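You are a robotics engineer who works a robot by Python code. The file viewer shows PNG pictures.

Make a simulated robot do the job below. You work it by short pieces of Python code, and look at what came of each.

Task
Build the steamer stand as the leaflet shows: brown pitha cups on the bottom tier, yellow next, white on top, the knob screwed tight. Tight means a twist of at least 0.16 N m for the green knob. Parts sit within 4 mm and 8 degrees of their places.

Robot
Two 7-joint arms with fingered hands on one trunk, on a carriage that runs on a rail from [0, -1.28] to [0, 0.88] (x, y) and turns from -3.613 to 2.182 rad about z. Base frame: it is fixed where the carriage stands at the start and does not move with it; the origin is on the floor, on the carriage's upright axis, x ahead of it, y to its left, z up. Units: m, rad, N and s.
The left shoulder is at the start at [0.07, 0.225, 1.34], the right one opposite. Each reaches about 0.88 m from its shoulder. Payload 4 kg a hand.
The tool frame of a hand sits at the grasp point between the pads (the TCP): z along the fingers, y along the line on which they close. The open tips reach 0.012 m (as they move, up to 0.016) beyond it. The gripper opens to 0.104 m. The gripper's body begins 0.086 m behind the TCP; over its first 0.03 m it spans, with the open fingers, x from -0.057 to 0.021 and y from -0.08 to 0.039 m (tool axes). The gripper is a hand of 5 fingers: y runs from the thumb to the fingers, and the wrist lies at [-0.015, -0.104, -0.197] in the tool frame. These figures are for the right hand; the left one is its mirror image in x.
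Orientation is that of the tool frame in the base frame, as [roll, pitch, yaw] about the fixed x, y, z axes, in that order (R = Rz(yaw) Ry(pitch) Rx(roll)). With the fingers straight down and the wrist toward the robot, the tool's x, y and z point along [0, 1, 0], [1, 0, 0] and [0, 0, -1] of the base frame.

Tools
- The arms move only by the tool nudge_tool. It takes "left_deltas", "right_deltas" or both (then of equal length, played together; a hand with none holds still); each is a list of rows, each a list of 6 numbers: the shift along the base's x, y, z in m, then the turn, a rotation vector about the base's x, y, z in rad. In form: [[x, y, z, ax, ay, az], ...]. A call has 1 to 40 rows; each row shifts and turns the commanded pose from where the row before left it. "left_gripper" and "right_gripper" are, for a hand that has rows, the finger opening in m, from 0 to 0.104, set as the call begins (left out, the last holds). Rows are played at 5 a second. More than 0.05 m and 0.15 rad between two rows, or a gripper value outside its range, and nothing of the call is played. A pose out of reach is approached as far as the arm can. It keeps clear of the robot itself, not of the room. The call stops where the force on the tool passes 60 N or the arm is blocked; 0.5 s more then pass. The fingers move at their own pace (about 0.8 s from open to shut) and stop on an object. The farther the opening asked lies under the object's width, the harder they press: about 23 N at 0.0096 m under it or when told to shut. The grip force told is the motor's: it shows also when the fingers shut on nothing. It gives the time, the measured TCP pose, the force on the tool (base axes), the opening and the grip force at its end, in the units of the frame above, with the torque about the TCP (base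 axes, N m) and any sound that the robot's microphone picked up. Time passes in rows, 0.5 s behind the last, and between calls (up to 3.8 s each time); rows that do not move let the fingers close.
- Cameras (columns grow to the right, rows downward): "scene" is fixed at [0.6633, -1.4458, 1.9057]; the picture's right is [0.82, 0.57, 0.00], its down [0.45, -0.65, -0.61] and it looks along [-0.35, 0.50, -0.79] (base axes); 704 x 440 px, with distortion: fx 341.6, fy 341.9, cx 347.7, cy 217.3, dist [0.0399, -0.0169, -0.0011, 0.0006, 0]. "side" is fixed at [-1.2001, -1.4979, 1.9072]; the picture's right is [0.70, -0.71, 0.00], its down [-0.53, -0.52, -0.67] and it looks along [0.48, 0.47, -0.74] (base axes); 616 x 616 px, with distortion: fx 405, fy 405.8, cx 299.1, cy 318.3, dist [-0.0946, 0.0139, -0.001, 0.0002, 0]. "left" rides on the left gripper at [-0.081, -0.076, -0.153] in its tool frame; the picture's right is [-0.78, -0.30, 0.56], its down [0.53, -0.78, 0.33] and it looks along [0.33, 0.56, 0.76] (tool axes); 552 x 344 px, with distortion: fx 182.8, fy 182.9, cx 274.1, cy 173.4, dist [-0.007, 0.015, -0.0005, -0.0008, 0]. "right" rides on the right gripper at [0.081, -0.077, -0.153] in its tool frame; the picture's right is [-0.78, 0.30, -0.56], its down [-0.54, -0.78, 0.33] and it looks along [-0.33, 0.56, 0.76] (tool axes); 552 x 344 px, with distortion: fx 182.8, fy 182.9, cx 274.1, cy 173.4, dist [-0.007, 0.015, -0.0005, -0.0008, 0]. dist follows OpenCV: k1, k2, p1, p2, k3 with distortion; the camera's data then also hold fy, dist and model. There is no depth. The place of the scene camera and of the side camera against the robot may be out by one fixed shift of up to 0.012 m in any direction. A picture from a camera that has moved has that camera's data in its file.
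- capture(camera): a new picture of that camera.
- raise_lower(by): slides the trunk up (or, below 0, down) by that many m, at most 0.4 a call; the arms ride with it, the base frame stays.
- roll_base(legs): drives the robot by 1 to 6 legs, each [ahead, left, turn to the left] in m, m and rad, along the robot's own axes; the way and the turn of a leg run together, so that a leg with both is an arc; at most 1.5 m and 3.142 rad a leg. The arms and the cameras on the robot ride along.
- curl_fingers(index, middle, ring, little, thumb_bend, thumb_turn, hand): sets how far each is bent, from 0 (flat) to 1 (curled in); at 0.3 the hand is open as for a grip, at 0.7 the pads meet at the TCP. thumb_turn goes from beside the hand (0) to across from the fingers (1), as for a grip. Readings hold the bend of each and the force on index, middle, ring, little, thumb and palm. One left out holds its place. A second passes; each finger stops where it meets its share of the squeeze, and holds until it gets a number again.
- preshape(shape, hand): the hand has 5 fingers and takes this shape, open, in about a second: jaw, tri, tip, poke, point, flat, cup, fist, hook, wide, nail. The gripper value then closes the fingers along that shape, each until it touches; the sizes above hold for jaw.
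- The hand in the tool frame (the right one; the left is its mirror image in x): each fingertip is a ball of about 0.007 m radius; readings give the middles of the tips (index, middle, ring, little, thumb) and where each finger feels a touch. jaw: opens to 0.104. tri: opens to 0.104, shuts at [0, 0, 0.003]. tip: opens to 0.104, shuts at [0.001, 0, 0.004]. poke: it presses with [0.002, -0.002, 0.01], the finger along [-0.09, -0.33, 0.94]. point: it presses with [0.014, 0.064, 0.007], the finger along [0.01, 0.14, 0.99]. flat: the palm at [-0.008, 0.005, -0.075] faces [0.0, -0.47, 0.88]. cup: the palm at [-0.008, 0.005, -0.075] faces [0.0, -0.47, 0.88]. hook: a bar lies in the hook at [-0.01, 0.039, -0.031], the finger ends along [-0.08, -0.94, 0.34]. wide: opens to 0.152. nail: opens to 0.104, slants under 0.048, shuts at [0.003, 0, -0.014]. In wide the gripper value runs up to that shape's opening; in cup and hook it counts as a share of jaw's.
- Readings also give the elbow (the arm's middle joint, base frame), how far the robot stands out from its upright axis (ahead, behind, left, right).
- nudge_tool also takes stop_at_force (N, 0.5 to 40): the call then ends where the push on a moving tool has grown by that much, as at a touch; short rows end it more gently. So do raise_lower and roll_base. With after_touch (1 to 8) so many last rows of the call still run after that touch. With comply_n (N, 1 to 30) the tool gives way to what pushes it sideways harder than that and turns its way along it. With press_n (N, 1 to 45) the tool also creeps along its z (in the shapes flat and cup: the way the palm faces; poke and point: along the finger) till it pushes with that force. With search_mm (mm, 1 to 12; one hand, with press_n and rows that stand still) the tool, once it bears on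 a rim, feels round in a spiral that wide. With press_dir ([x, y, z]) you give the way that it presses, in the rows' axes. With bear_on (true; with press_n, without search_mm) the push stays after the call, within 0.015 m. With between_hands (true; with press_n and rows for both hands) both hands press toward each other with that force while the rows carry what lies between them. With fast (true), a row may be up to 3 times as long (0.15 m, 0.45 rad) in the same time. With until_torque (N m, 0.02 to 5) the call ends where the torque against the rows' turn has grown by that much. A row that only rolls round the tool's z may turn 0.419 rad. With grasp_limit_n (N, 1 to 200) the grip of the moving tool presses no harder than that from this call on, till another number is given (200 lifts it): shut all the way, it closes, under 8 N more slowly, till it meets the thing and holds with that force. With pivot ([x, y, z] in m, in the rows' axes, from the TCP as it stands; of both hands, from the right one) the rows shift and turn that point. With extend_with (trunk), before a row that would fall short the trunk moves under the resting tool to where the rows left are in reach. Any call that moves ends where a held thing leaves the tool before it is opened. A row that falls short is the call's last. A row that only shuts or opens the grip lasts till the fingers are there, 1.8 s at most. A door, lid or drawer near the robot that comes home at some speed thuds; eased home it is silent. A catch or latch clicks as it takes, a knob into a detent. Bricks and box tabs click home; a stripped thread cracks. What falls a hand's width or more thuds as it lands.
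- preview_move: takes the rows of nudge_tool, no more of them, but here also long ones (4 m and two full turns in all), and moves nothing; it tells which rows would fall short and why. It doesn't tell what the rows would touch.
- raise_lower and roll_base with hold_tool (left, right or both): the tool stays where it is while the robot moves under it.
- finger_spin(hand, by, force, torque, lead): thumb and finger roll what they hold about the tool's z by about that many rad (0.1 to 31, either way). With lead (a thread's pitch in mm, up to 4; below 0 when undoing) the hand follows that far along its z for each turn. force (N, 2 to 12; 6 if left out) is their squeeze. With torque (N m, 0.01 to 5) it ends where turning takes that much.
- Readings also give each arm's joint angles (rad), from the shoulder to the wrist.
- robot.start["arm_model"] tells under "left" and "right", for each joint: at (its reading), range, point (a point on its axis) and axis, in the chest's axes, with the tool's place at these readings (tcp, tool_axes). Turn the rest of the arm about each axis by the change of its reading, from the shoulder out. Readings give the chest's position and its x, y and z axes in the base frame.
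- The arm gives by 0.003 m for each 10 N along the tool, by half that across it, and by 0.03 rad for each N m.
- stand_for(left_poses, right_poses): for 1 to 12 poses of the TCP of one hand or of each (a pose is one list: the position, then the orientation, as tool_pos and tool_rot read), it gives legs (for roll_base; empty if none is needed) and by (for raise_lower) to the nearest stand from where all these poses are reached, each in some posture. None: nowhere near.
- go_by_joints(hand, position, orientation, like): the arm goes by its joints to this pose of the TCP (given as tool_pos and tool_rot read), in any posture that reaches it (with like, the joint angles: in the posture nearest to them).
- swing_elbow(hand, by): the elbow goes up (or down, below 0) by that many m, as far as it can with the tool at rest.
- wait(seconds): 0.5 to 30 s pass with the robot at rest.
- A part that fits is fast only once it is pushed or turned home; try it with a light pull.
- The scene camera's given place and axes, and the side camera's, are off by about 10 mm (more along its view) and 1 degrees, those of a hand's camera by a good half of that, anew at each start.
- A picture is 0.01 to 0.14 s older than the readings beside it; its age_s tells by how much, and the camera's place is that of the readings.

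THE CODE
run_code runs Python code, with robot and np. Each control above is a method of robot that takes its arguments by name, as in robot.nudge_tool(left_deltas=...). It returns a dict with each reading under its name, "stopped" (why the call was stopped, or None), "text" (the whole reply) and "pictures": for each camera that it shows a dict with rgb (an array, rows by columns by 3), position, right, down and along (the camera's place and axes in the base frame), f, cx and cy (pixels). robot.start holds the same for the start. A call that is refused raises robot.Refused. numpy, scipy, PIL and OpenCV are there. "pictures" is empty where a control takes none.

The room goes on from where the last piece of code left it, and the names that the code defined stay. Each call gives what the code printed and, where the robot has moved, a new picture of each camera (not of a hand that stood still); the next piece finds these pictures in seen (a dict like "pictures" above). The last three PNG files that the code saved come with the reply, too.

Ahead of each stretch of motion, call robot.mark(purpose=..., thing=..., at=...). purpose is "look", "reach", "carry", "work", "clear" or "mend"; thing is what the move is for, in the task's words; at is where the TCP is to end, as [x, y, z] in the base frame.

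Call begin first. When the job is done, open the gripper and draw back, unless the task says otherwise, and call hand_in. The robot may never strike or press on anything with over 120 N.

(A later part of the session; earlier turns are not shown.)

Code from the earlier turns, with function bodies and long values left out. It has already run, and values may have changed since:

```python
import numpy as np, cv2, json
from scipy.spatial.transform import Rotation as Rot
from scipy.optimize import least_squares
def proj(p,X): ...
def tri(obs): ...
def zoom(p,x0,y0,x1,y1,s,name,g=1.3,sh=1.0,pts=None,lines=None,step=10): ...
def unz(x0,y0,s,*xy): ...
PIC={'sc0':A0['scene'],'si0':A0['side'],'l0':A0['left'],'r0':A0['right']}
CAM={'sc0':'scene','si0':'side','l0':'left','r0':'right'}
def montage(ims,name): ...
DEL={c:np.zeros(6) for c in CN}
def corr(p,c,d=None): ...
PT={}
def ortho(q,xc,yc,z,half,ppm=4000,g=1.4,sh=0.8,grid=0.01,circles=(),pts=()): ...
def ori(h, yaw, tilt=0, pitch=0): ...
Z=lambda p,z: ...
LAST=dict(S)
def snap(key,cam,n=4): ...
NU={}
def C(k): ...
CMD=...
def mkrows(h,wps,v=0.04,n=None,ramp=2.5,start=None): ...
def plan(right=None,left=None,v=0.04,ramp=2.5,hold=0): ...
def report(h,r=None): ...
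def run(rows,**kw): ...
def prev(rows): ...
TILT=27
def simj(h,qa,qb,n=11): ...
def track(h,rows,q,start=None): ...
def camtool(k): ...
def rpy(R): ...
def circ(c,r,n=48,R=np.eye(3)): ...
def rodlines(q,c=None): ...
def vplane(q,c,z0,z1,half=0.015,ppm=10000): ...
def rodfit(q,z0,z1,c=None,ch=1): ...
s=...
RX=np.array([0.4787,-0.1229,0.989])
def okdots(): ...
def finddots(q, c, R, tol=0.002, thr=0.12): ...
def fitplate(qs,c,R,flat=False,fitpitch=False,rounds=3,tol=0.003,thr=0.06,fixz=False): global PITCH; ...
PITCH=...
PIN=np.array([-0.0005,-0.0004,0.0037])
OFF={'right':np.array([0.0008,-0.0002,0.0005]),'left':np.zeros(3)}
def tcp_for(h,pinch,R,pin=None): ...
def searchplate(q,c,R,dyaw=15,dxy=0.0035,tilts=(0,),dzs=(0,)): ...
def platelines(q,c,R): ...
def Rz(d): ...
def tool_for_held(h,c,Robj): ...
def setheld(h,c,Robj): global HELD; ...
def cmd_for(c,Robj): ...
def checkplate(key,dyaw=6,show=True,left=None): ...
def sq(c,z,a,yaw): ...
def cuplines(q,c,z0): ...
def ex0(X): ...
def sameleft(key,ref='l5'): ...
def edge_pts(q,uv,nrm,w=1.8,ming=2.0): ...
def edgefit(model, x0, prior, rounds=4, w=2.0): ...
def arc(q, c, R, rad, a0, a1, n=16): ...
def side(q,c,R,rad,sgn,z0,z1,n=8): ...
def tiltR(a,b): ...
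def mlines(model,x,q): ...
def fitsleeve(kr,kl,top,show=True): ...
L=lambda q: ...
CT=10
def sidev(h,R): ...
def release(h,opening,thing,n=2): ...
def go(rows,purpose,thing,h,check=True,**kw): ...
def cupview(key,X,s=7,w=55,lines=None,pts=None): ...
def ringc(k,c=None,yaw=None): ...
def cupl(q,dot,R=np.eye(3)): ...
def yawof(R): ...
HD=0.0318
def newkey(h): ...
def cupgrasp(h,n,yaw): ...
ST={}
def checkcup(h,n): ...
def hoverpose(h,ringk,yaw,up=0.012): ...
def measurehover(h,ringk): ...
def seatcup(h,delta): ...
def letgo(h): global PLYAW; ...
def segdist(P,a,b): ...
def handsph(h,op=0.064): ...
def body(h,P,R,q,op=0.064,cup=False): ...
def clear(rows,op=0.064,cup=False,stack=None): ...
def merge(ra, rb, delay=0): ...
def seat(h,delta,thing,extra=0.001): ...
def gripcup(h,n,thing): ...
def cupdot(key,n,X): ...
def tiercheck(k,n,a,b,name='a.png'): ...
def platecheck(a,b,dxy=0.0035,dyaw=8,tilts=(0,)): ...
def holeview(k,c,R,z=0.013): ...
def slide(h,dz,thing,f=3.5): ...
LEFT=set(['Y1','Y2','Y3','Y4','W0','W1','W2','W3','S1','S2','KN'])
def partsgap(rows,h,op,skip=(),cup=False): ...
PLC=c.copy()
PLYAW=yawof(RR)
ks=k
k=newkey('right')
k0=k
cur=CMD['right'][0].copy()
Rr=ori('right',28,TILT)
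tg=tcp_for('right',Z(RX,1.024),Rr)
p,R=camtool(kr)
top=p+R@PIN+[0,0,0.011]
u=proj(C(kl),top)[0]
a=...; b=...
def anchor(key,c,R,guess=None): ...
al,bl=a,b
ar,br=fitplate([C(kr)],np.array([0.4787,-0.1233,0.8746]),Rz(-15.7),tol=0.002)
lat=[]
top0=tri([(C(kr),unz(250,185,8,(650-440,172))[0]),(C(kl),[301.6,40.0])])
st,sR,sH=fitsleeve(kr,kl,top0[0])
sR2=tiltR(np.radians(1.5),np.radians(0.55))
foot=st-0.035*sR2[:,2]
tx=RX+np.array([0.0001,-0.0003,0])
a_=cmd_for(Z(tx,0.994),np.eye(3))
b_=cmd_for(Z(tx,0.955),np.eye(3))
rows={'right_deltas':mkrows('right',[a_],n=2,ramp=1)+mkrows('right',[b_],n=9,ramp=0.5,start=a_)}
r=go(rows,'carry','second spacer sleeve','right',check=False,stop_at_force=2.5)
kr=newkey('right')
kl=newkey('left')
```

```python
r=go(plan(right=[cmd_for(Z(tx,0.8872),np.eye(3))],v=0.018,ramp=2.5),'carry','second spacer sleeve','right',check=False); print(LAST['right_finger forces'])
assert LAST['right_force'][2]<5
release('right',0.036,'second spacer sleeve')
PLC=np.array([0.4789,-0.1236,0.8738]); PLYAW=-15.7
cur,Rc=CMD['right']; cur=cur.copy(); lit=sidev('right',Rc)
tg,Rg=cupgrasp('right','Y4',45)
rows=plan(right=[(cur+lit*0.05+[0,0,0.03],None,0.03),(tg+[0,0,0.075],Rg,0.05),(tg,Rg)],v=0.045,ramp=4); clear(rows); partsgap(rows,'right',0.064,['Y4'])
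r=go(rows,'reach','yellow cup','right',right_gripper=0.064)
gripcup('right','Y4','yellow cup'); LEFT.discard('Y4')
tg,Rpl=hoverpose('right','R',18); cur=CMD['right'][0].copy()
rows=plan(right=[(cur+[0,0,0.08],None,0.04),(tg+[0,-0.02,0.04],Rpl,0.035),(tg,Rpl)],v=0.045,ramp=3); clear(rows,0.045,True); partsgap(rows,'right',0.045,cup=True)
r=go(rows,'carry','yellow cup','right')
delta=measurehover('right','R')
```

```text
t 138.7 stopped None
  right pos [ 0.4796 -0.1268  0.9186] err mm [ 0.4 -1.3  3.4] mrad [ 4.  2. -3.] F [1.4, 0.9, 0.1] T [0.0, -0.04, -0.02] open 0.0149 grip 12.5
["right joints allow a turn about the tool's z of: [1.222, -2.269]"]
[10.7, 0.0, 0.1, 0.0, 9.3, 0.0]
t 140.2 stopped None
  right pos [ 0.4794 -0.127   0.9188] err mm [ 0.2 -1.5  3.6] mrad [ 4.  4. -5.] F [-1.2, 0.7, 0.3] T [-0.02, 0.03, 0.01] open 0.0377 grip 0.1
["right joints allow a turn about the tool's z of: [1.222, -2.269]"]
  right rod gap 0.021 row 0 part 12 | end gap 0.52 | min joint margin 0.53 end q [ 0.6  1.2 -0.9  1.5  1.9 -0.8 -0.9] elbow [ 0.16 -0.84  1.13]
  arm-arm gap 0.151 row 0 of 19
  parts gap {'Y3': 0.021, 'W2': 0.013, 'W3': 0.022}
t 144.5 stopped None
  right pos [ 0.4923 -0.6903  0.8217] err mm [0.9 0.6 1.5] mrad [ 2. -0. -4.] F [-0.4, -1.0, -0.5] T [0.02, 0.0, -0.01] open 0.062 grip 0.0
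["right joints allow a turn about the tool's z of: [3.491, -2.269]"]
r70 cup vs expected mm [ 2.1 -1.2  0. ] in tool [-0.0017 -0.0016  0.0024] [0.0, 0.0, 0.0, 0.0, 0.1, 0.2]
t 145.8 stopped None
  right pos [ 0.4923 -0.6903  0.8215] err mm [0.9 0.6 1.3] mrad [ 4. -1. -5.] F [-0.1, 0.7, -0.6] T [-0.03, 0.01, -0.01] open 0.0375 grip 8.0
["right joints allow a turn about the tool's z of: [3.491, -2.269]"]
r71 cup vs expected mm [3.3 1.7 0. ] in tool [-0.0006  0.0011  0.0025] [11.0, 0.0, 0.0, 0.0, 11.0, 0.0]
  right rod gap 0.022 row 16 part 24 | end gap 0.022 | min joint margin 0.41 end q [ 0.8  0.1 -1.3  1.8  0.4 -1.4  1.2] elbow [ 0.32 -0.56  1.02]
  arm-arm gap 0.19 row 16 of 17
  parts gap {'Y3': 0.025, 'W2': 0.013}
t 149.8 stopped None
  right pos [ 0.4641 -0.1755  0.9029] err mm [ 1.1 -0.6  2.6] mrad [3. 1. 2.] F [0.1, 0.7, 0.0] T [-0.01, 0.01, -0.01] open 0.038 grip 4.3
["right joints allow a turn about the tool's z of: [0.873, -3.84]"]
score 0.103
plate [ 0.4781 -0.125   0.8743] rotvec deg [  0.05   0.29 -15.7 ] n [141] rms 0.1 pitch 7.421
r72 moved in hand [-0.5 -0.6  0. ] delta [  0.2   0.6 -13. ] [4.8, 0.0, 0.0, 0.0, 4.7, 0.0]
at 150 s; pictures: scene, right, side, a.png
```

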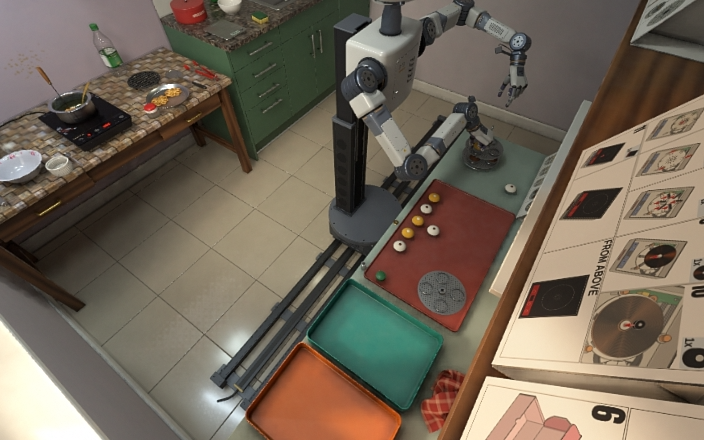

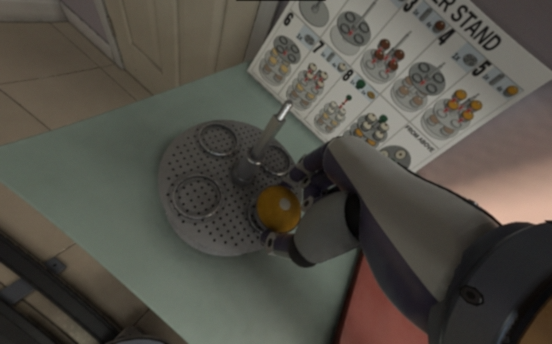

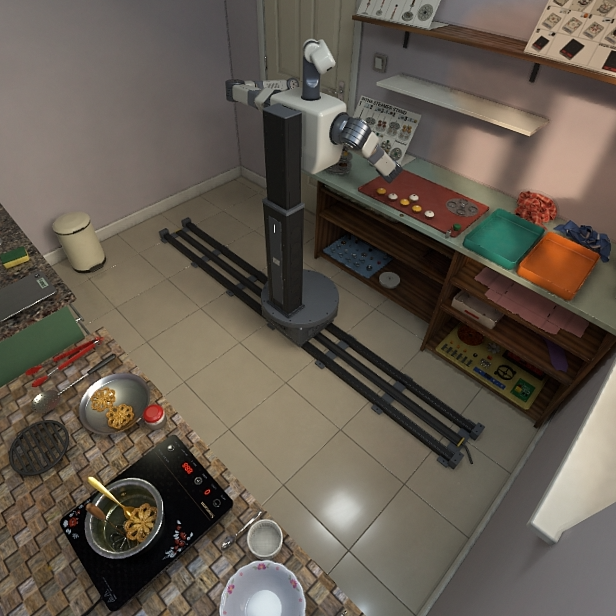

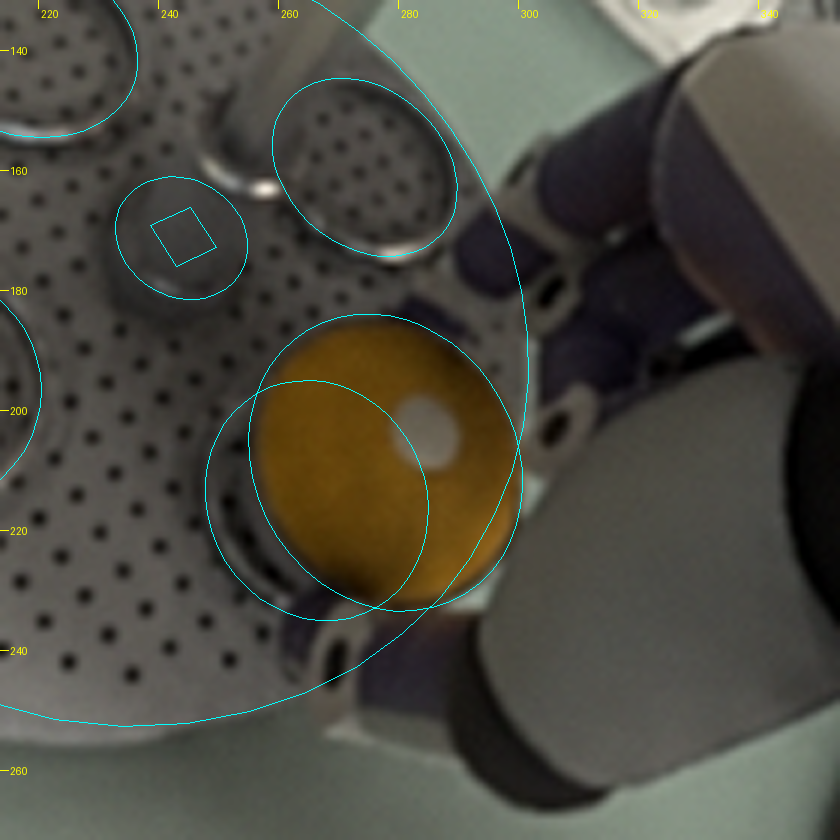

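```python
def finishcup(h,delta):
    assert np.abs(delta[:2]).max()<0.005 and -0.018<delta[2]<-0.007
    e=seatcup(h,delta)
    assert np.abs(e[:2]).max()<0.0017 and e[2]<0.0016, 'check the seat'
    letgo(h)
OFF['right']=np.array([0.0007,0.0,0.0017])
finishcup('right',delta)
cur=CMD['right'][0].copy(); tg,Rg=cupgrasp('right','Y3',35)
rows=plan(right=[(cur+[0,0,0.055],None,0.022),(tg+[0,0,0.075],Rg,0.05),(tg,Rg)],v=0.045,ramp=3.5); clear(rows); partsgap(rows,'right',0.064,['Y3'])
r=go(rows,'reach','yellow cup','right',right_gripper=0.064)
gripcup('right','Y3','yellow cup'); LEFT.discard('Y3')
tg,Rpl=hoverpose('right','F',62); cur=CMD['right'][0].copy()
rows=plan(right=[(cur+[0,0,0.085],None,0.04),((0.545,-0.25,0.955),Rpl,0.05),(tg+[0.008,-0.008,0.045],Rpl,0.03),(tg,Rpl)],v=0.045,ramp=3.5); clear(rows,0.045,True); partsgap(rows,'right',0.045,cup=True)
r=go(rows,'carry','yellow cup','right')
delta=measurehover('right','F')
```

```text
t 151.1 stopped None
  right pos [ 0.4636 -0.1742  0.8885] err mm [0.3 0.1 2.1] mrad [4. 2. 4.] F [0.4, -0.2, 0.6] T [0.02, 0.01, 0.01] open 0.0385 grip 6.7
["right joints allow a turn about the tool's z of: [2.094, -3.142]"]
plate [ 0.4792 -0.1237  0.875 ] rotvec deg [  3.1    0.26 -15.57] n [144] rms 0.13 pitch 7.421
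r73 foot - ring mm [ 0.9 -0.3  0.2]
t 152.8 stopped None
  right pos [ 0.4636 -0.1743  0.8882] err mm [ 0.3 -0.   1.8] mrad [3. 1. 2.] F [0.5, 0.4, 0.8] T [0.02, 0.02, 0.02] open 0.0641 grip 0.1
["right joints allow a turn about the tool's z of: [2.094, -3.142]"]
plate [ 0.4791 -0.1238  0.8747] rotvec deg [  0.82   0.25 -15.5 ] n [140] rms 0.12 pitch 7.421
r74 after release: dot - ring mm [ 0.5  0.6 31.8] [0.0, 0.0, 0.1, 0.1, 0.0, 0.0]
  right rod gap 0.03 row 0 part 0 | end gap 0.527 | min joint margin 0.28 end q [ 0.5  1.5 -1.1  1.8  2.  -0.5 -0.7] elbow [ 0.1  -0.87  1.19]
  arm-arm gap 0.187 row 1 of 18
  parts gap {'W2': 0.021, 'W3': 0.022, 'Y2': 0.025}
t 156.8 stopped None
  right pos [ 0.4176 -0.6928  0.822 ] err mm [2.6 0.2 2.2] mrad [ 1. -0. -5.] F [-0.1, -0.6, 0.2] T [-0.04, -0.03, 0.0] open 0.0657 grip 0.1
["right joints allow a turn about the tool's z of: [0.0, -2.793]"]
r75 cup vs expected mm [ 0.5 -0.6  0. ] in tool [-0.0011 -0.0018  0.004 ] [0.1, 0.1, 0.1, 0.0, 0.1, 0.0]
t 158.1 stopped None
  right pos [ 0.4177 -0.6924  0.8219] err mm [2.7 0.6 2.1] mrad [ 1. -0. -5.] F [-0.5, 0.1, 0.0] T [0.03, 0.01, 0.0] open 0.0388 grip 10.4
["right joints allow a turn about the tool's z of: [0.0, -2.793]"]
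r76 cup vs expected mm [3.1 0.1 0. ] in tool [-0.0023  0.0005  0.0038] [12.7, 0.0, 0.1, 0.0, 12.4, 0.0]
  right rod gap 0.019 row 19 part 24 | end gap 0.019 | min joint margin 0.45 end q [ 1.   0.  -1.2  1.3  1.1 -1.   0. ] elbow [ 0.36 -0.53  1.07]
  arm-arm gap 0.154 row 18 of 20
  parts gap {'W3': 0.019, 'Y2': 0.023}
t 162.5 stopped None
  right pos [ 0.5271 -0.1378  0.9023] err mm [-0.5 -0.3  0.8] mrad [ 2. -0.  3.] F [0.0, -0.4, -0.1] T [0.01, 0.01, 0.0] open 0.0381 grip 4.8
["right joints allow a turn about the tool's z of: [1.571, -1.047]"]
score 0.104
plate [ 0.4799 -0.123   0.8751] rotvec deg [  0.69   0.18 -15.49] n [146] rms 0.1 pitch 7.421
r77 moved in hand [-0.6  0.3  0. ] delta [  1.   -0.8 -10.4] [4.9, 0.1, 0.0, 0.0, 4.7, 0.0]
at 163 s; pictures: scene, right, side, b.png, a.png
```

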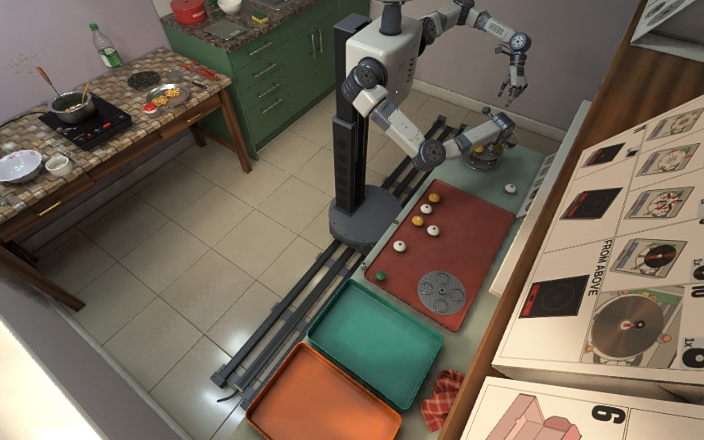

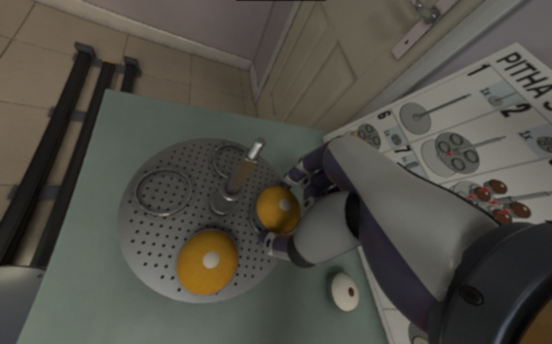

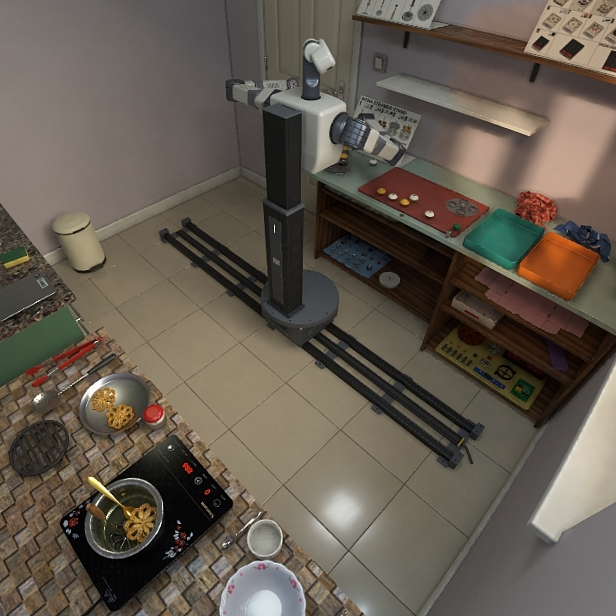

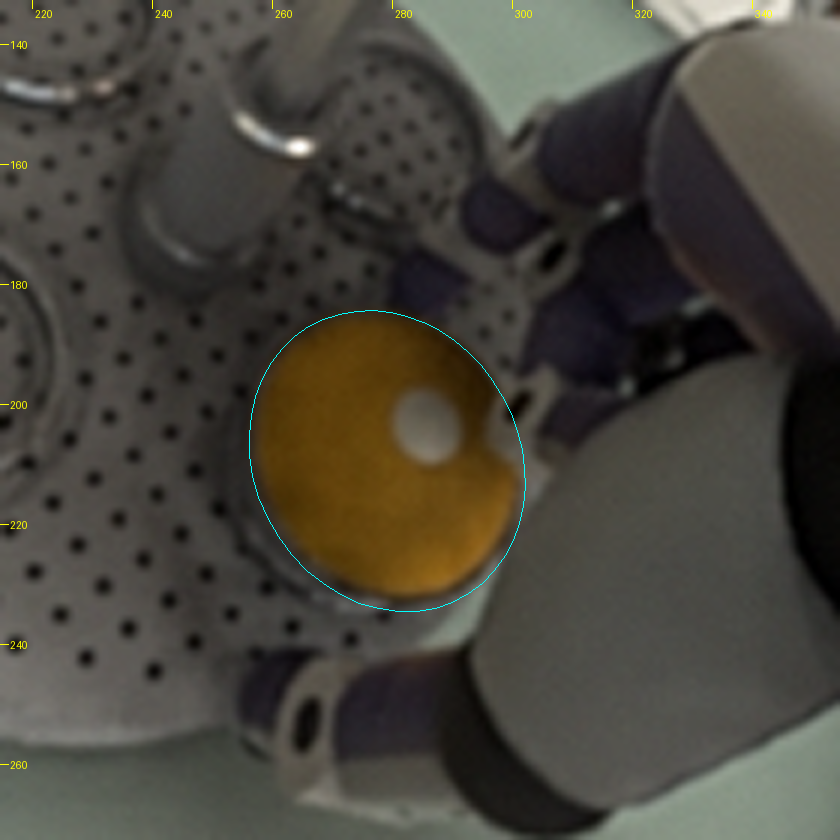

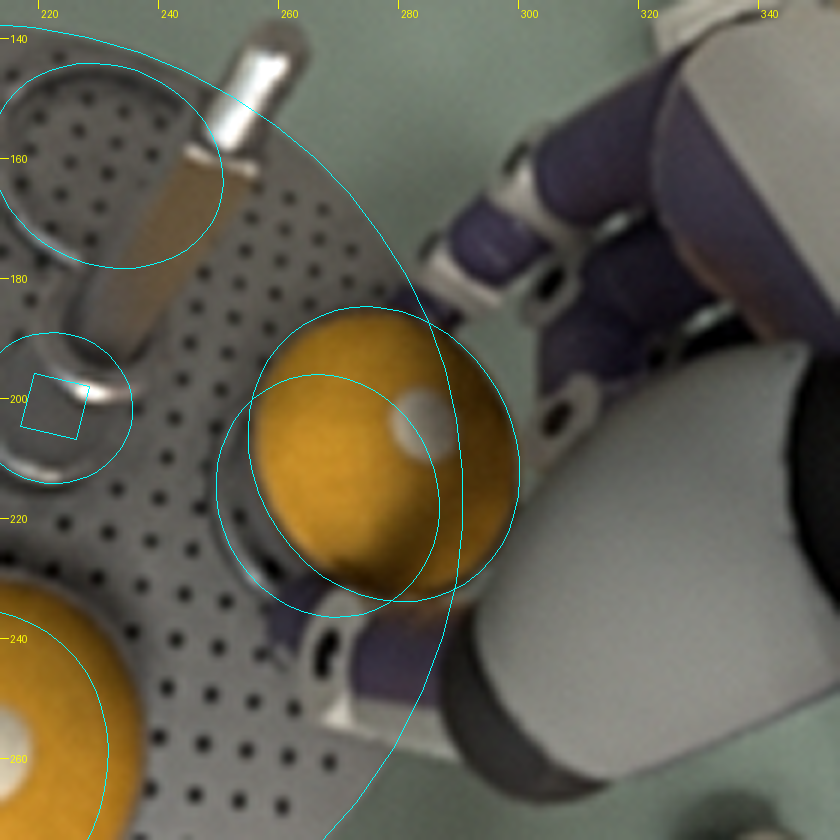

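```python
def seatcup(h,delta):
    s=ST[h]; r=seat(h,delta,s['thing'],extra=0.0002)
    k=newkey(h); snap(k,h); p,R=camtool(k); X=p+R@s['dtool']; d=cupdot(k,s['n'],X)
    a,b=searchplate(C(k),s['a'],s['b'],dyaw=3,dxy=0.002,tilts=(-2,0,2)); a,b=fitplate([C(k)],a,b,tol=0.002)
    rc=a+b@(s['b'].T@(s['rc']-s['a'])); e=d-[0,0,HD]-rc; print(k,'foot - ring mm',(e*1000).round(1))
    return e
finishcup('right',delta)
a3,b3=searchplate(C('r12'),Z(PT['P3'],0.8063),np.eye(3),dyaw=20,dxy=0.002)
print(yawof(b3)); ortho(C(ks),PT['P3'][0],PT['P3'][1],0.809,0.1,3000,grid=0.02,circles=[(*(Z(PT['P3'],0)+0.053*b3@Rz(an)[:,0])[:2],0.0222) for an in(0,90,180,270)]).save('a.png')
```

```text
t 163.7 stopped None
  right pos [ 0.5305 -0.1378  0.8933] err mm [1.9 0.5 2.4] mrad [ 2. -1. -0.] F [-0.8, -0.7, -0.6] T [0.01, -0.01, 0.01] open 0.0381 grip 5.2
["right joints allow a turn about the tool's z of: [1.571, -1.047]"]
score 0.109
plate [ 0.48   -0.124   0.8749] rotvec deg [  0.89   0.07 -15.49] n [147] rms 0.11 pitch 7.421
r78 foot - ring mm [0.7 0.7 0.9]
t 165.2 stopped None
  right pos [ 0.5305 -0.1378  0.8933] err mm [1.9 0.5 2.4] mrad [ 2. -2. -0.] F [0.3, 0.2, 0.7] T [0.03, -0.03, 0.01] open 0.0644 grip 0.1
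["right joints allow a turn about the tool's z of: [1.571, -1.047]"]
plate [ 0.4801 -0.1238  0.8752] rotvec deg [  2.35   2.06 -15.37] n [146] rms 0.15 pitch 7.421
r79 after release: dot - ring mm [ 0.3 -1.  31.8] [0.0, 0.0, 0.0, 0.0, 0.1, 0.0]
score 0.005
-8.0
at 165 s; pictures: scene, right, side, b.png, a.png
```

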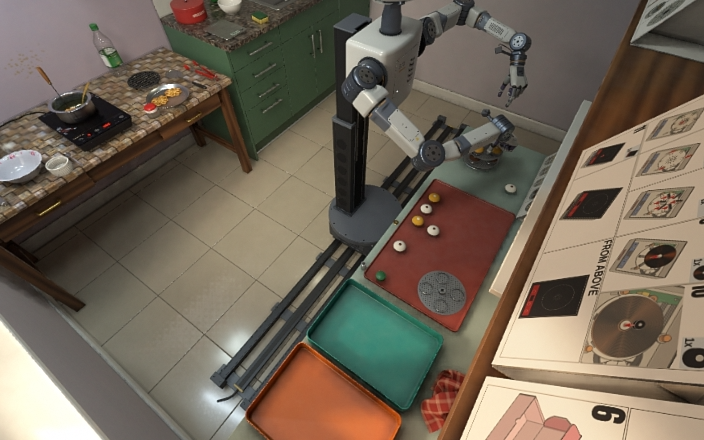

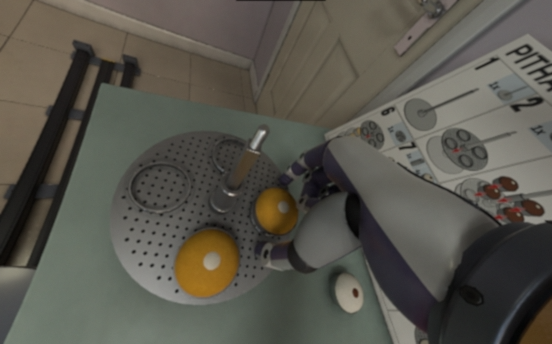

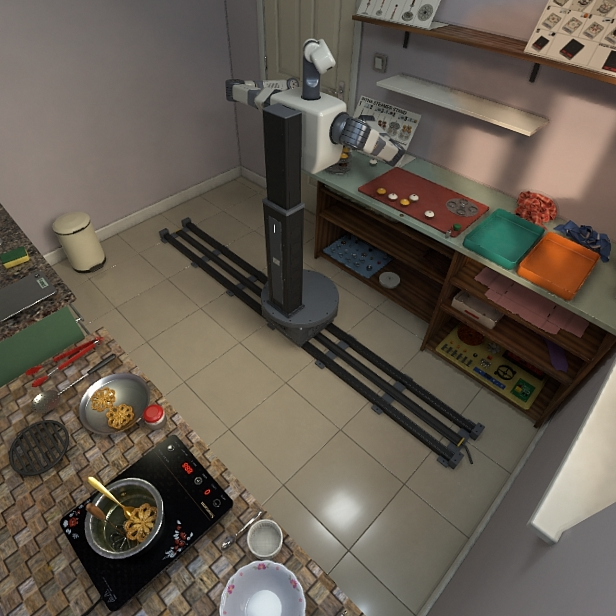

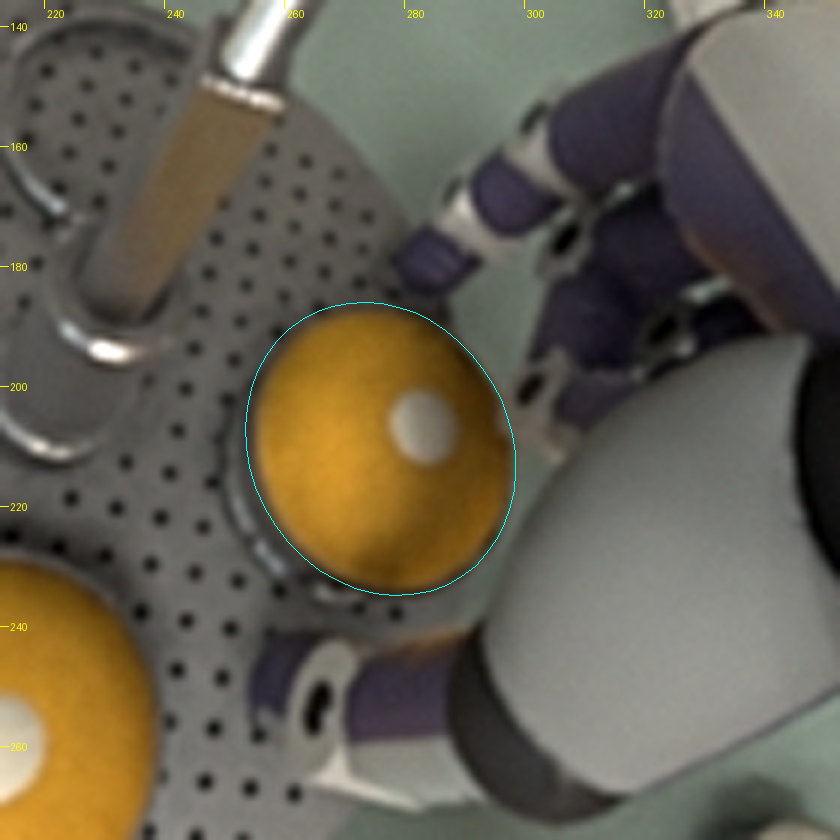

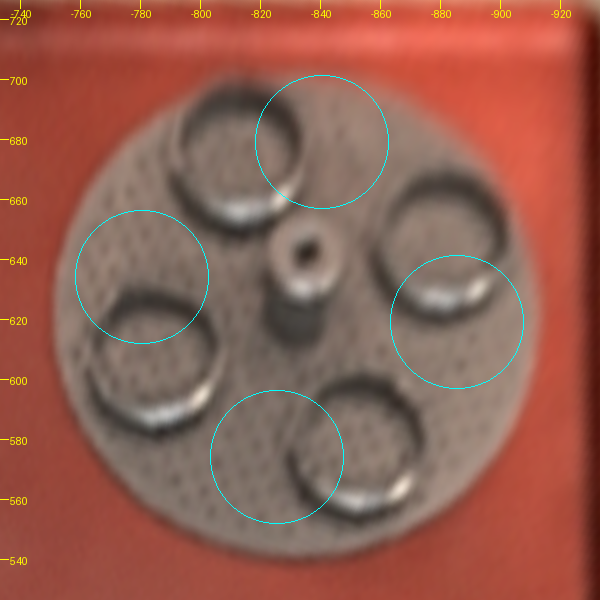

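```python
PLC=np.array([0.4793,-0.1236,0.8738]); PLB=Rot.from_rotvec(np.radians([2.3,2.0,0])).as_matrix()@Rz(-15.4)
cur=CMD['right'][0].copy()
Rp3=ori('right',-23,TILT); hovP3=tcp_for('right',Z(PT['P3'],0.866),Rp3)
rowsA=plan(right=[(cur+[0,0,0.055],None,0.022),((0.57,-0.34,0.95),ori('right',40,13),0.1),(hovP3+[0,0,0.03],Rp3,0.03),(hovP3,Rp3)],v=0.045,ramp=3.5)
tgL,RgL=cupgrasp('left','Y1',-45)
rowsB=plan(left=[((0.355,-0.10,0.96),None,0.08),((0.38,-0.36,0.92),RgL,0.06),(tgL+[0,0,0.065],RgL,0.03),(tgL,RgL)],v=0.042,ramp=3.5)
rows=merge(rowsA,rowsB,7); clear(rows); partsgap(rows,'left',0.064,['Y1']); partsgap(rows,'right',0.064)
t2,R2_=cupgrasp('left','Y2',-45)
print(robot.preview_move(left_deltas=rowsB['left_deltas']+[[0,0,0.07,0,0,0],np.r_[t2-tgL,0,0,0].tolist(),[0,0,-0.07,0,0,0]])['text'][:300])
```

```text
right rod gap 0.041 row 0 part 17 | end gap 0.654 | min joint margin 0.45 end q [ 0.6  1.1 -0.8  1.1  1.6 -0.6  0.2] elbow [ 0.18 -0.83  1.11]
  left rod gap 0.053 row 12 part 2 | end gap 0.121 | min joint margin 0.1 end q [ 0.6  0.1 -1.2  1.6  0.5 -1.1  0.6] elbow [ 0.28 -0.07  0.97]
  arm-arm gap 0.139 row 2 of 26
  parts gap {'W1': 0.018}
  parts gap {}
left hand would fall short: row 16, 20, 21, 22 (row 16: the arm would meet the other arm; short by 0.017 m and 0.0 rad; the last pose is in reach with the trunk moved by -0.3 m; with extend_with the robot looks for a place from which the rows are in reach)
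left fingertips at the last pose, as now be
at 165 s; pictures: scene, side
```

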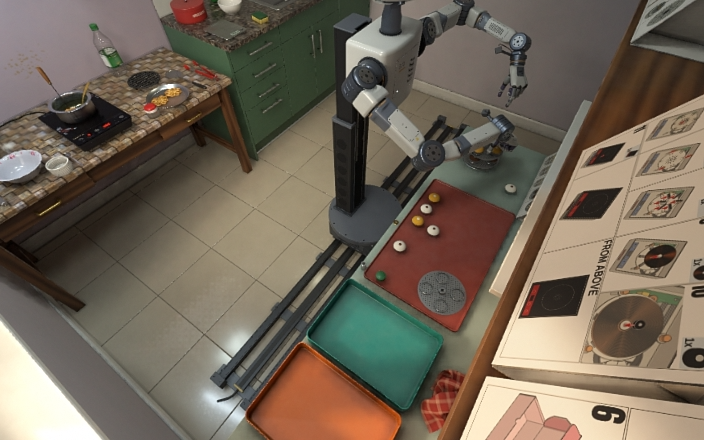

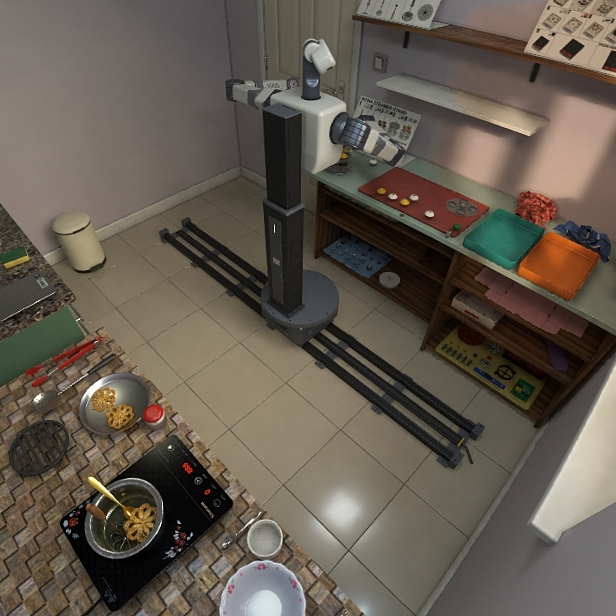

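```python
ex=[[0,0,0.07,0,0,0],np.r_[t2-tgL,0,0,0].tolist(),[0,0,-0.07,0,0,0]]
t=robot.preview_move(left_deltas=rows['left_deltas']+ex,right_deltas=rows['right_deltas']+[[0.]*6]*3)['text']; print(t[:300])
r=go(rows,'reach','yellow cup','left',left_gripper=0.064); print(r['left_joint angles'],r['right_joint angles'])
gripcup('left','Y1','yellow cup'); LEFT.discard('Y1')
def ringc(k):
    return PLC+0.053*PLB@Rz({'F':0,'L':90,'N':180,'R':-90}[k])[:,0]
def measurehover(h,ringk):
    k=newkey(h); snap(k,h); p,R=camtool(k); s=ST[h]; X=p+R@s['dtool']; d=cupdot(k,s['n'],X)
    a,b=searchplate(C(k),PLC-[0,0,0.002*(h=='left')],PLB,dyaw=3,dxy=0.003,tilts=(-2,0,2)); a,b=fitplate([C(k)],a,b,tol=0.002)
    rc=a+0.053*b@Rz({'F':0,'L':90,'N':180,'R':-90}[ringk])[:,0]
    cupview(k,X,6,70,lines=[proj(C(k),circ(d-[0,0,0.012],0.0245))]+platelines(C(k),a,b)).save('a.png')
    delta=rc-(d-[0,0,HD]); print(k,'moved in hand',((d-X)*1000).round(1),'delta',(delta*1000).round(1),LAST[h+'_finger forces']); ST[h].update(a=a,b=b,rc=rc)
    return delta
tg,Rpl=hoverpose('left','N',42); cur=CMD['left'][0].copy()
rows=plan(left=[(cur+[0,0,0.085],None,0.04),((0.405,-0.20,0.96),ori('left',25,CT),0.04),(tg+[-0.008,0,0.04],Rpl,0.025),(tg,Rpl)],v=0.042,ramp=3); clear(rows,0.045,True); partsgap(rows,'left',0.045,cup=True)
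r=go(rows,'carry','yellow cup','left'); print(r['left_joint angles'])
delta=measurehover('left','N')
```

```text
every row is in reach
left fingertips at the last pose, as now bent (base frame): [[0.446, -0.648, 0.819], [0.429, -0.605, 0.867], [0.439, -0.591, 0.872], [0.447, -0.582, 0.877], [0.392, -0.593, 0.819]]
right fingertips at the last pose, as now bent (base frame): [[0.664, -0.847, 0.867], [0.613, -0.
t 170.8 stopped None
  right pos [ 0.6287 -0.8329  0.87  ] err mm [2.8 1.3 2.2] mrad [2. 1. 0.] F [-0.4, -0.8, -0.2] T [0.0, 0.02, -0.01] open 0.064 grip 0.0
  left pos [ 0.4197 -0.4773  0.8231] err mm [ 0.5 -1.7  1.8] mrad [-2. -6. -4.] F [-0.8, 0.1, -0.1] T [-0.01, 0.03, 0.0] open 0.0651 grip 0.1
["left joints allow a turn about the tool's z of: [2.094, -0.873]", "right joints allow a turn about the tool's z of: [1.745, -0.873]"]
[0.625, 0.099, -1.216, 1.649, 0.447, -1.114, 0.564] [0.644, 1.086, -0.752, 1.087, 1.581, -0.623, 0.234]
l80 cup vs expected mm [-0.4 -0.   0. ] in tool [ 0.0009 -0.0016  0.0042] [0.0, 0.0, 0.0, 0.0, 0.1, 0.1]
t 172.3 stopped None
  left pos [ 0.4197 -0.477   0.8233] err mm [ 0.5 -1.4  2. ] mrad [-4. -6. -3.] F [0.3, 0.5, 0.5] T [0.0, -0.04, 0.01] open 0.0378 grip 10.8
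["left joints allow a turn about the tool's z of: [2.094, -0.873]"]
l81 cup vs expected mm [ 2.2 -1.3  0. ] in tool [0.0016 0.0014 0.0043] [12.6, 0.0, 0.1, 0.1, 12.4, 0.0]
  left rod gap 0.02 row 13 part 2 | end gap 0.02 | min joint margin 0.01 end q [ 0.3  0.6 -0.7  2.3  0.  -1.9  1.6] elbow [0.16 0.11 0.98]
  arm-arm gap 0.303 row 2 of 17
  parts gap {'W1': 0.02}
t 176.3 stopped None
  left pos [ 0.4292 -0.1127  0.9069] err mm [ 1.6 -0.9  1.1] mrad [10.  0. -4.] F [-0.3, 0.2, -0.3] T [-0.01, -0.02, 0.01] open 0.0386 grip 10.9
["left joints allow a turn about the tool's z of: [1.571, -0.175]"]
[0.606, 0.817, -1.075, 2.347, 0.248, -1.883, 1.894]
score 0.073
plate [ 0.4806 -0.1226  0.8726] rotvec deg [  2.14   2.07 -15.51] n [111] rms 0.15 pitch 7.421
l82 moved in hand [ 0.1 -0.2  0. ] delta [ -1.3   2.6 -14.1] [9.8, 0.0, 0.0, 0.0, 9.8, 0.0]
at 176 s; pictures: scene, right, left, side, a.png
```

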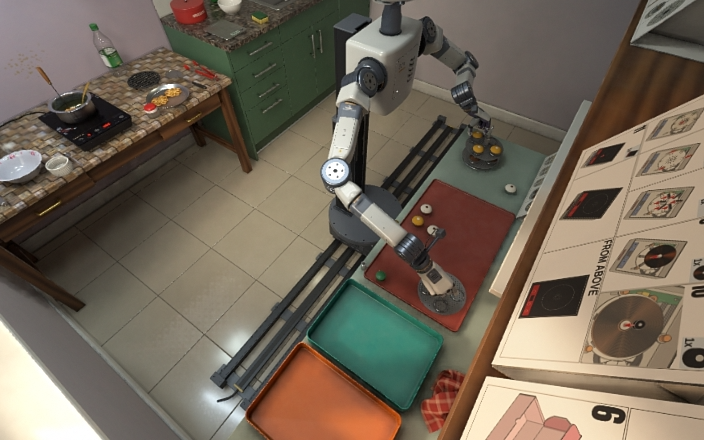

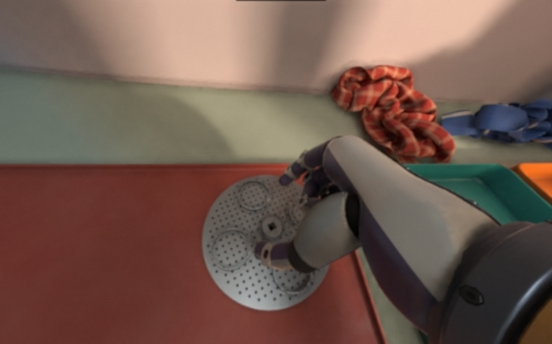

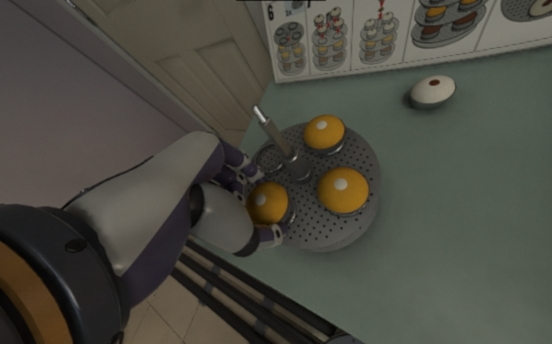

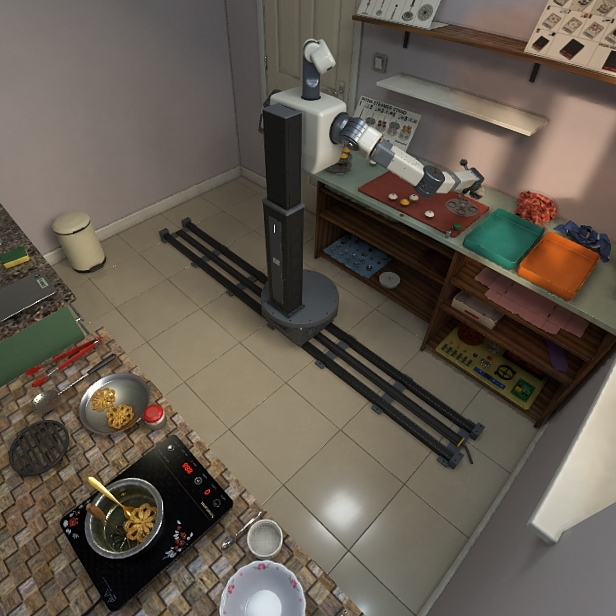

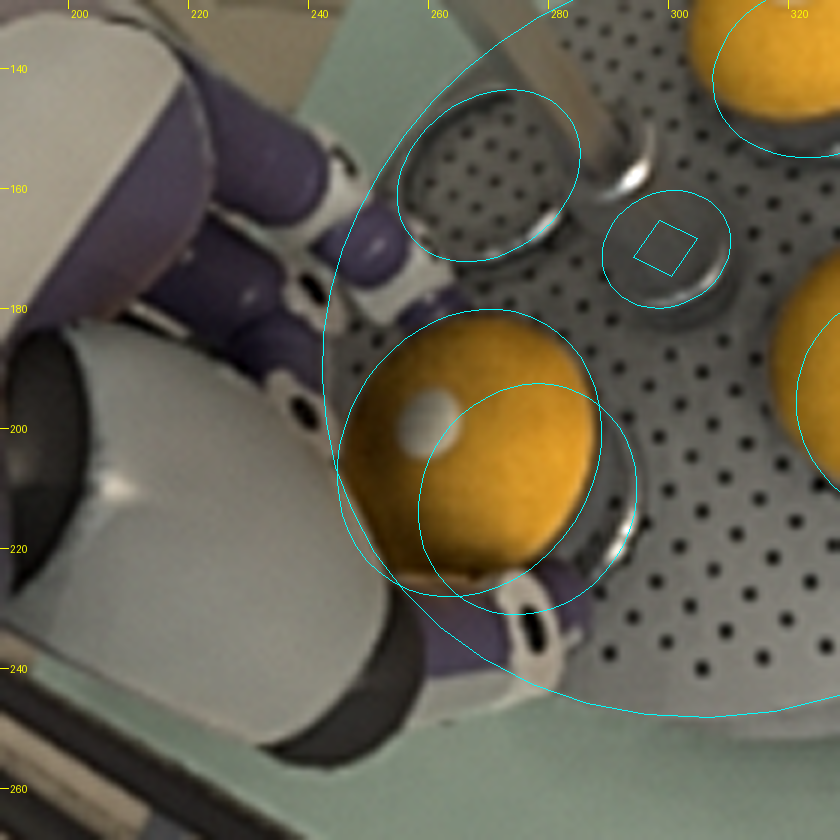

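```python
def letgo(h):
    global PLYAW,PLB
    s=ST[h]; release(h,0.062,s['thing'])
    k=newkey(h); snap(k,h); a,b=searchplate(C(k),s['a'],s['b'],dyaw=3,dxy=0.002,tilts=(-2,0,2)); a,b=fitplate([C(k)],a,b,tol=0.002); rc=a+b@(s['b'].T@(s['rc']-s['a']))
    d=cupdot(k,s['n'],rc+HD*b[:,2]); print(k,'after release: dot - ring mm',None if d is None else ((d-rc-HD*b[:,2])*1000).round(1),LAST[h+'_finger forces'])
    cupview(k,rc+[0,0,HD],6,70,lines=[proj(C(k),circ(rc+(HD-0.012)*b[:,2],0.0245,R=b))]).save('b.png')
    PLYAW=yawof(b); PLB=b; s.update(k=k,a2=a,b2=b)
finishcup('left',delta-[0,0,0.001])
cur=CMD['left'][0].copy(); tg,Rg=cupgrasp('left','Y2',-45)
rows=plan(left=[(cur+[-0.002,0,0.048],None,0.02),((0.40,-0.19,0.945),ori('left',25,CT),0.04),(tg+[0,0,0.07],Rg,0.04),(tg,Rg)],v=0.045,ramp=3.5); clear(rows); partsgap(rows,'left',0.064,['Y2'])
r=go(rows,'reach','yellow cup','left',left_gripper=0.064); print(r['left_joint angles'])
gripcup('left','Y2','yellow cup'); LEFT.discard('Y2')
tg,Rpl=hoverpose('left','L',-17); cur=CMD['left'][0].copy()
rows=plan(left=[(cur+[0,0,0.085],None,0.04),((0.395,-0.25,0.965),ori('left',-30,CT),0.06),((0.385,-0.06,0.965),Rpl,0.06),(tg+[0,0.012,0.05],Rpl,0.03),(tg,Rpl)],v=0.045,ramp=3); clear(rows,0.045,True); partsgap(rows,'left',0.045,cup=True)
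```

```text
t 177.8 stopped None
  left pos [ 0.4269 -0.11    0.8919] err mm [ 0.6 -0.8  1.4] mrad [10.  0. -4.] F [1.3, -0.8, 0.1] T [-0.01, -0.05, 0.02] open 0.0382 grip 10.0
["left joints allow a turn about the tool's z of: [1.571, -0.873]"]
score 0.074
plate [ 0.4801 -0.1219  0.873 ] rotvec deg [ -0.08  -0.07 -15.38] n [105] rms 0.19 pitch 7.421
l83 foot - ring mm [ 0.2 -0.8  0.8]
t 179.5 stopped None
  left pos [ 0.427  -0.1101  0.892 ] err mm [ 0.7 -0.9  1.5] mrad [10.  0. -4.] F [0.1, 0.2, -0.3] T [-0.01, 0.02, 0.02] open 0.0639 grip 0.0
["left joints allow a turn about the tool's z of: [1.571, -0.873]"]
score 0.074
plate [ 0.4801 -0.1218  0.8729] rotvec deg [-2.300e-01 -1.000e-02 -1.542e+01] n [106] rms 0.15 pitch 7.421
l84 after release: dot - ring mm [ 0.4 -0.4  0. ] [0.0, 0.1, 0.1, 0.1, 0.0, 0.0]
  left rod gap 0.01 row 3 part 2 | end gap 0.115 | min joint margin 0.05 end q [ 0.9 -0.3 -1.5  1.2  0.6 -0.9  0.8] elbow [ 0.32 -0.2   1.04]
  arm-arm gap 0.184 row 14 of 18
  parts gap {'W2': 0.011, 'W1': 0.014}
t 183.5 stopped None
  left pos [ 0.4195 -0.6213  0.8227] err mm [ 0.2 -1.5  1.2] mrad [-0. -4. -6.] F [-0.1, 0.5, -0.3] T [0.0, 0.02, 0.02] open 0.066 grip 0.1
["left joints allow a turn about the tool's z of: [0.873, 0.0]"]
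[0.963, -0.279, -1.597, 1.161, 0.614, -0.895, 0.885]
l85 cup vs expected mm [ 0.6 -1.   0. ] in tool [ 0.0008 -0.0006  0.0051] [0.1, 0.0, 0.0, 0.1, 0.0, 0.0]
t 185.0 stopped None
  left pos [ 0.4185 -0.62    0.8226] err mm [-0.8 -0.2  1.1] mrad [ 1. -5. -4.] F [0.4, 0.3, 0.8] T [0.0, 0.0, -0.02] open 0.0368 grip 9.9
["left joints allow a turn about the tool's z of: [0.873, 0.0]"]
l86 cup vs expected mm [ 2.5 -2.4  0. ] in tool [0.0005 0.0019 0.0046] [12.5, 0.0, 0.0, 0.1, 12.3, 0.1]
  left rod gap 0.02 row 20 part 24 | end gap 0.02 | min joint margin 0.05 end q [ 1.   1.2 -1.3  2.1  0.9 -0.8  0.8] elbow [0.19 0.23 1.17]
  arm-arm gap 0.179 row 2 of 21
  parts gap {'W2': 0.015, 'W1': 0.019}
at 185 s; pictures: scene, left, side, b.png
```

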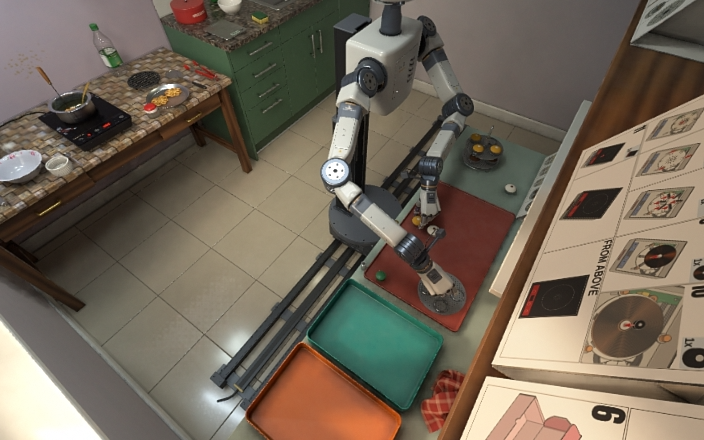

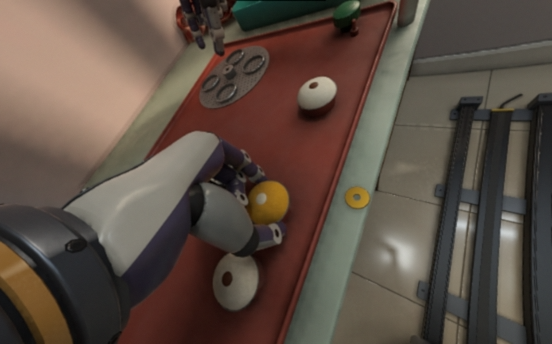

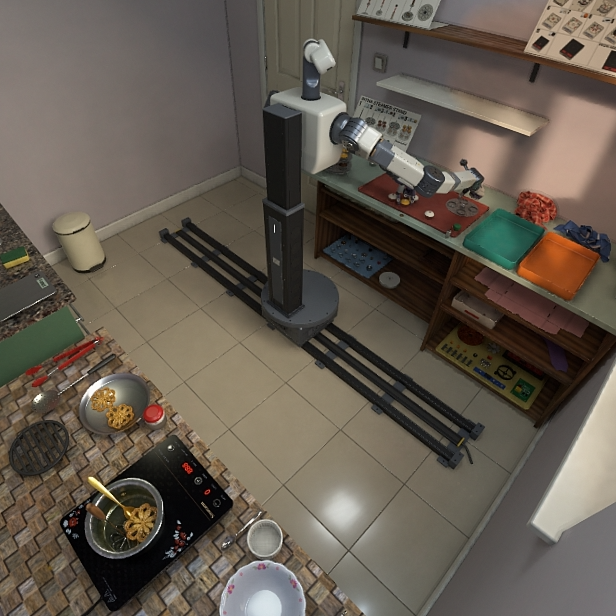

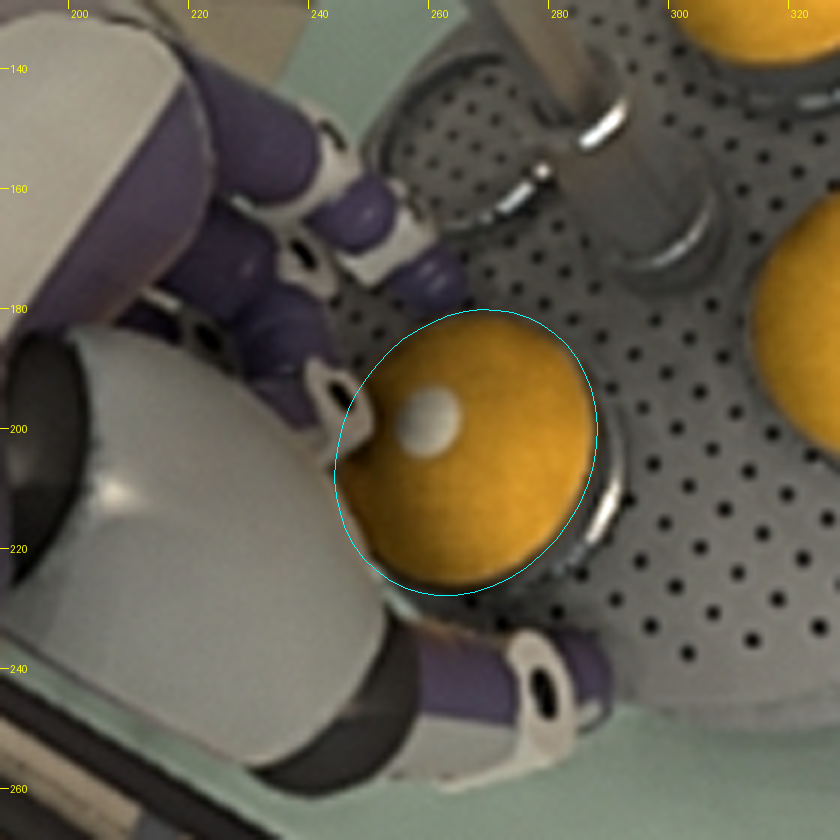

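```python
r=go(rows,'carry','yellow cup','left'); print(r['left_joint angles'])
delta=measurehover('left','L')
finishcup('left',delta)
s=ST['left']; tiercheck(s['k'],'Y2',s['a2'],s['b2'])
```

```text
t 189.6 stopped None
  left pos [ 0.4934 -0.0739  0.9029] err mm [ 2.  -1.7 -0.4] mrad [ 1. -8. -2.] F [0.3, 0.5, -0.1] T [0.0, 0.0, -0.01] open 0.0374 grip 7.8
["left joints allow a turn about the tool's z of: [3.491, -2.269]"]
[1.016, 1.211, -1.391, 2.054, 0.929, -0.742, 0.78]
score 0.08
plate [ 0.4793 -0.1236  0.8723] rotvec deg [  0.     0.18 -15.46] n [115] rms 0.19 pitch 7.421
l87 moved in hand [-0.   0.4  0. ] delta [ -1.1   1.9 -12.6] [7.1, 0.1, 0.1, 0.0, 6.9, 0.1]
t 190.8 stopped None
  left pos [ 0.4904 -0.0718  0.8911] err mm [ 0.1 -1.5  0.6] mrad [ 1. -8. -2.] F [0.2, -1.2, 0.1] T [0.01, 0.0, 0.03] open 0.0372 grip 8.6
["left joints allow a turn about the tool's z of: [0.349, -2.269]"]
score 0.08
plate [ 0.48   -0.1248  0.8733] rotvec deg [ -0.15   0.17 -14.56] n [111] rms 0.12 pitch 7.421
l88 foot - ring mm [-0.7 -0.5  2. ]
Traceback (most recent call last):
  File "code84", line 4, in <module>
    finishcup('left',delta)
    ~~~~~~~~~^^^^^^^^^^^^^^
  File "code79", line 5, in finishcup
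    assert np.abs(e[:2]).max()<0.0017 and e[2]<0.0016, 'check the seat'
           ^^^^^^^^^^^^^^^^^^^^^^^^^^^^^^^^^^^^^^^^^^
AssertionError: check the seat
at 191 s; pictures: scene, left, side, a.png
```

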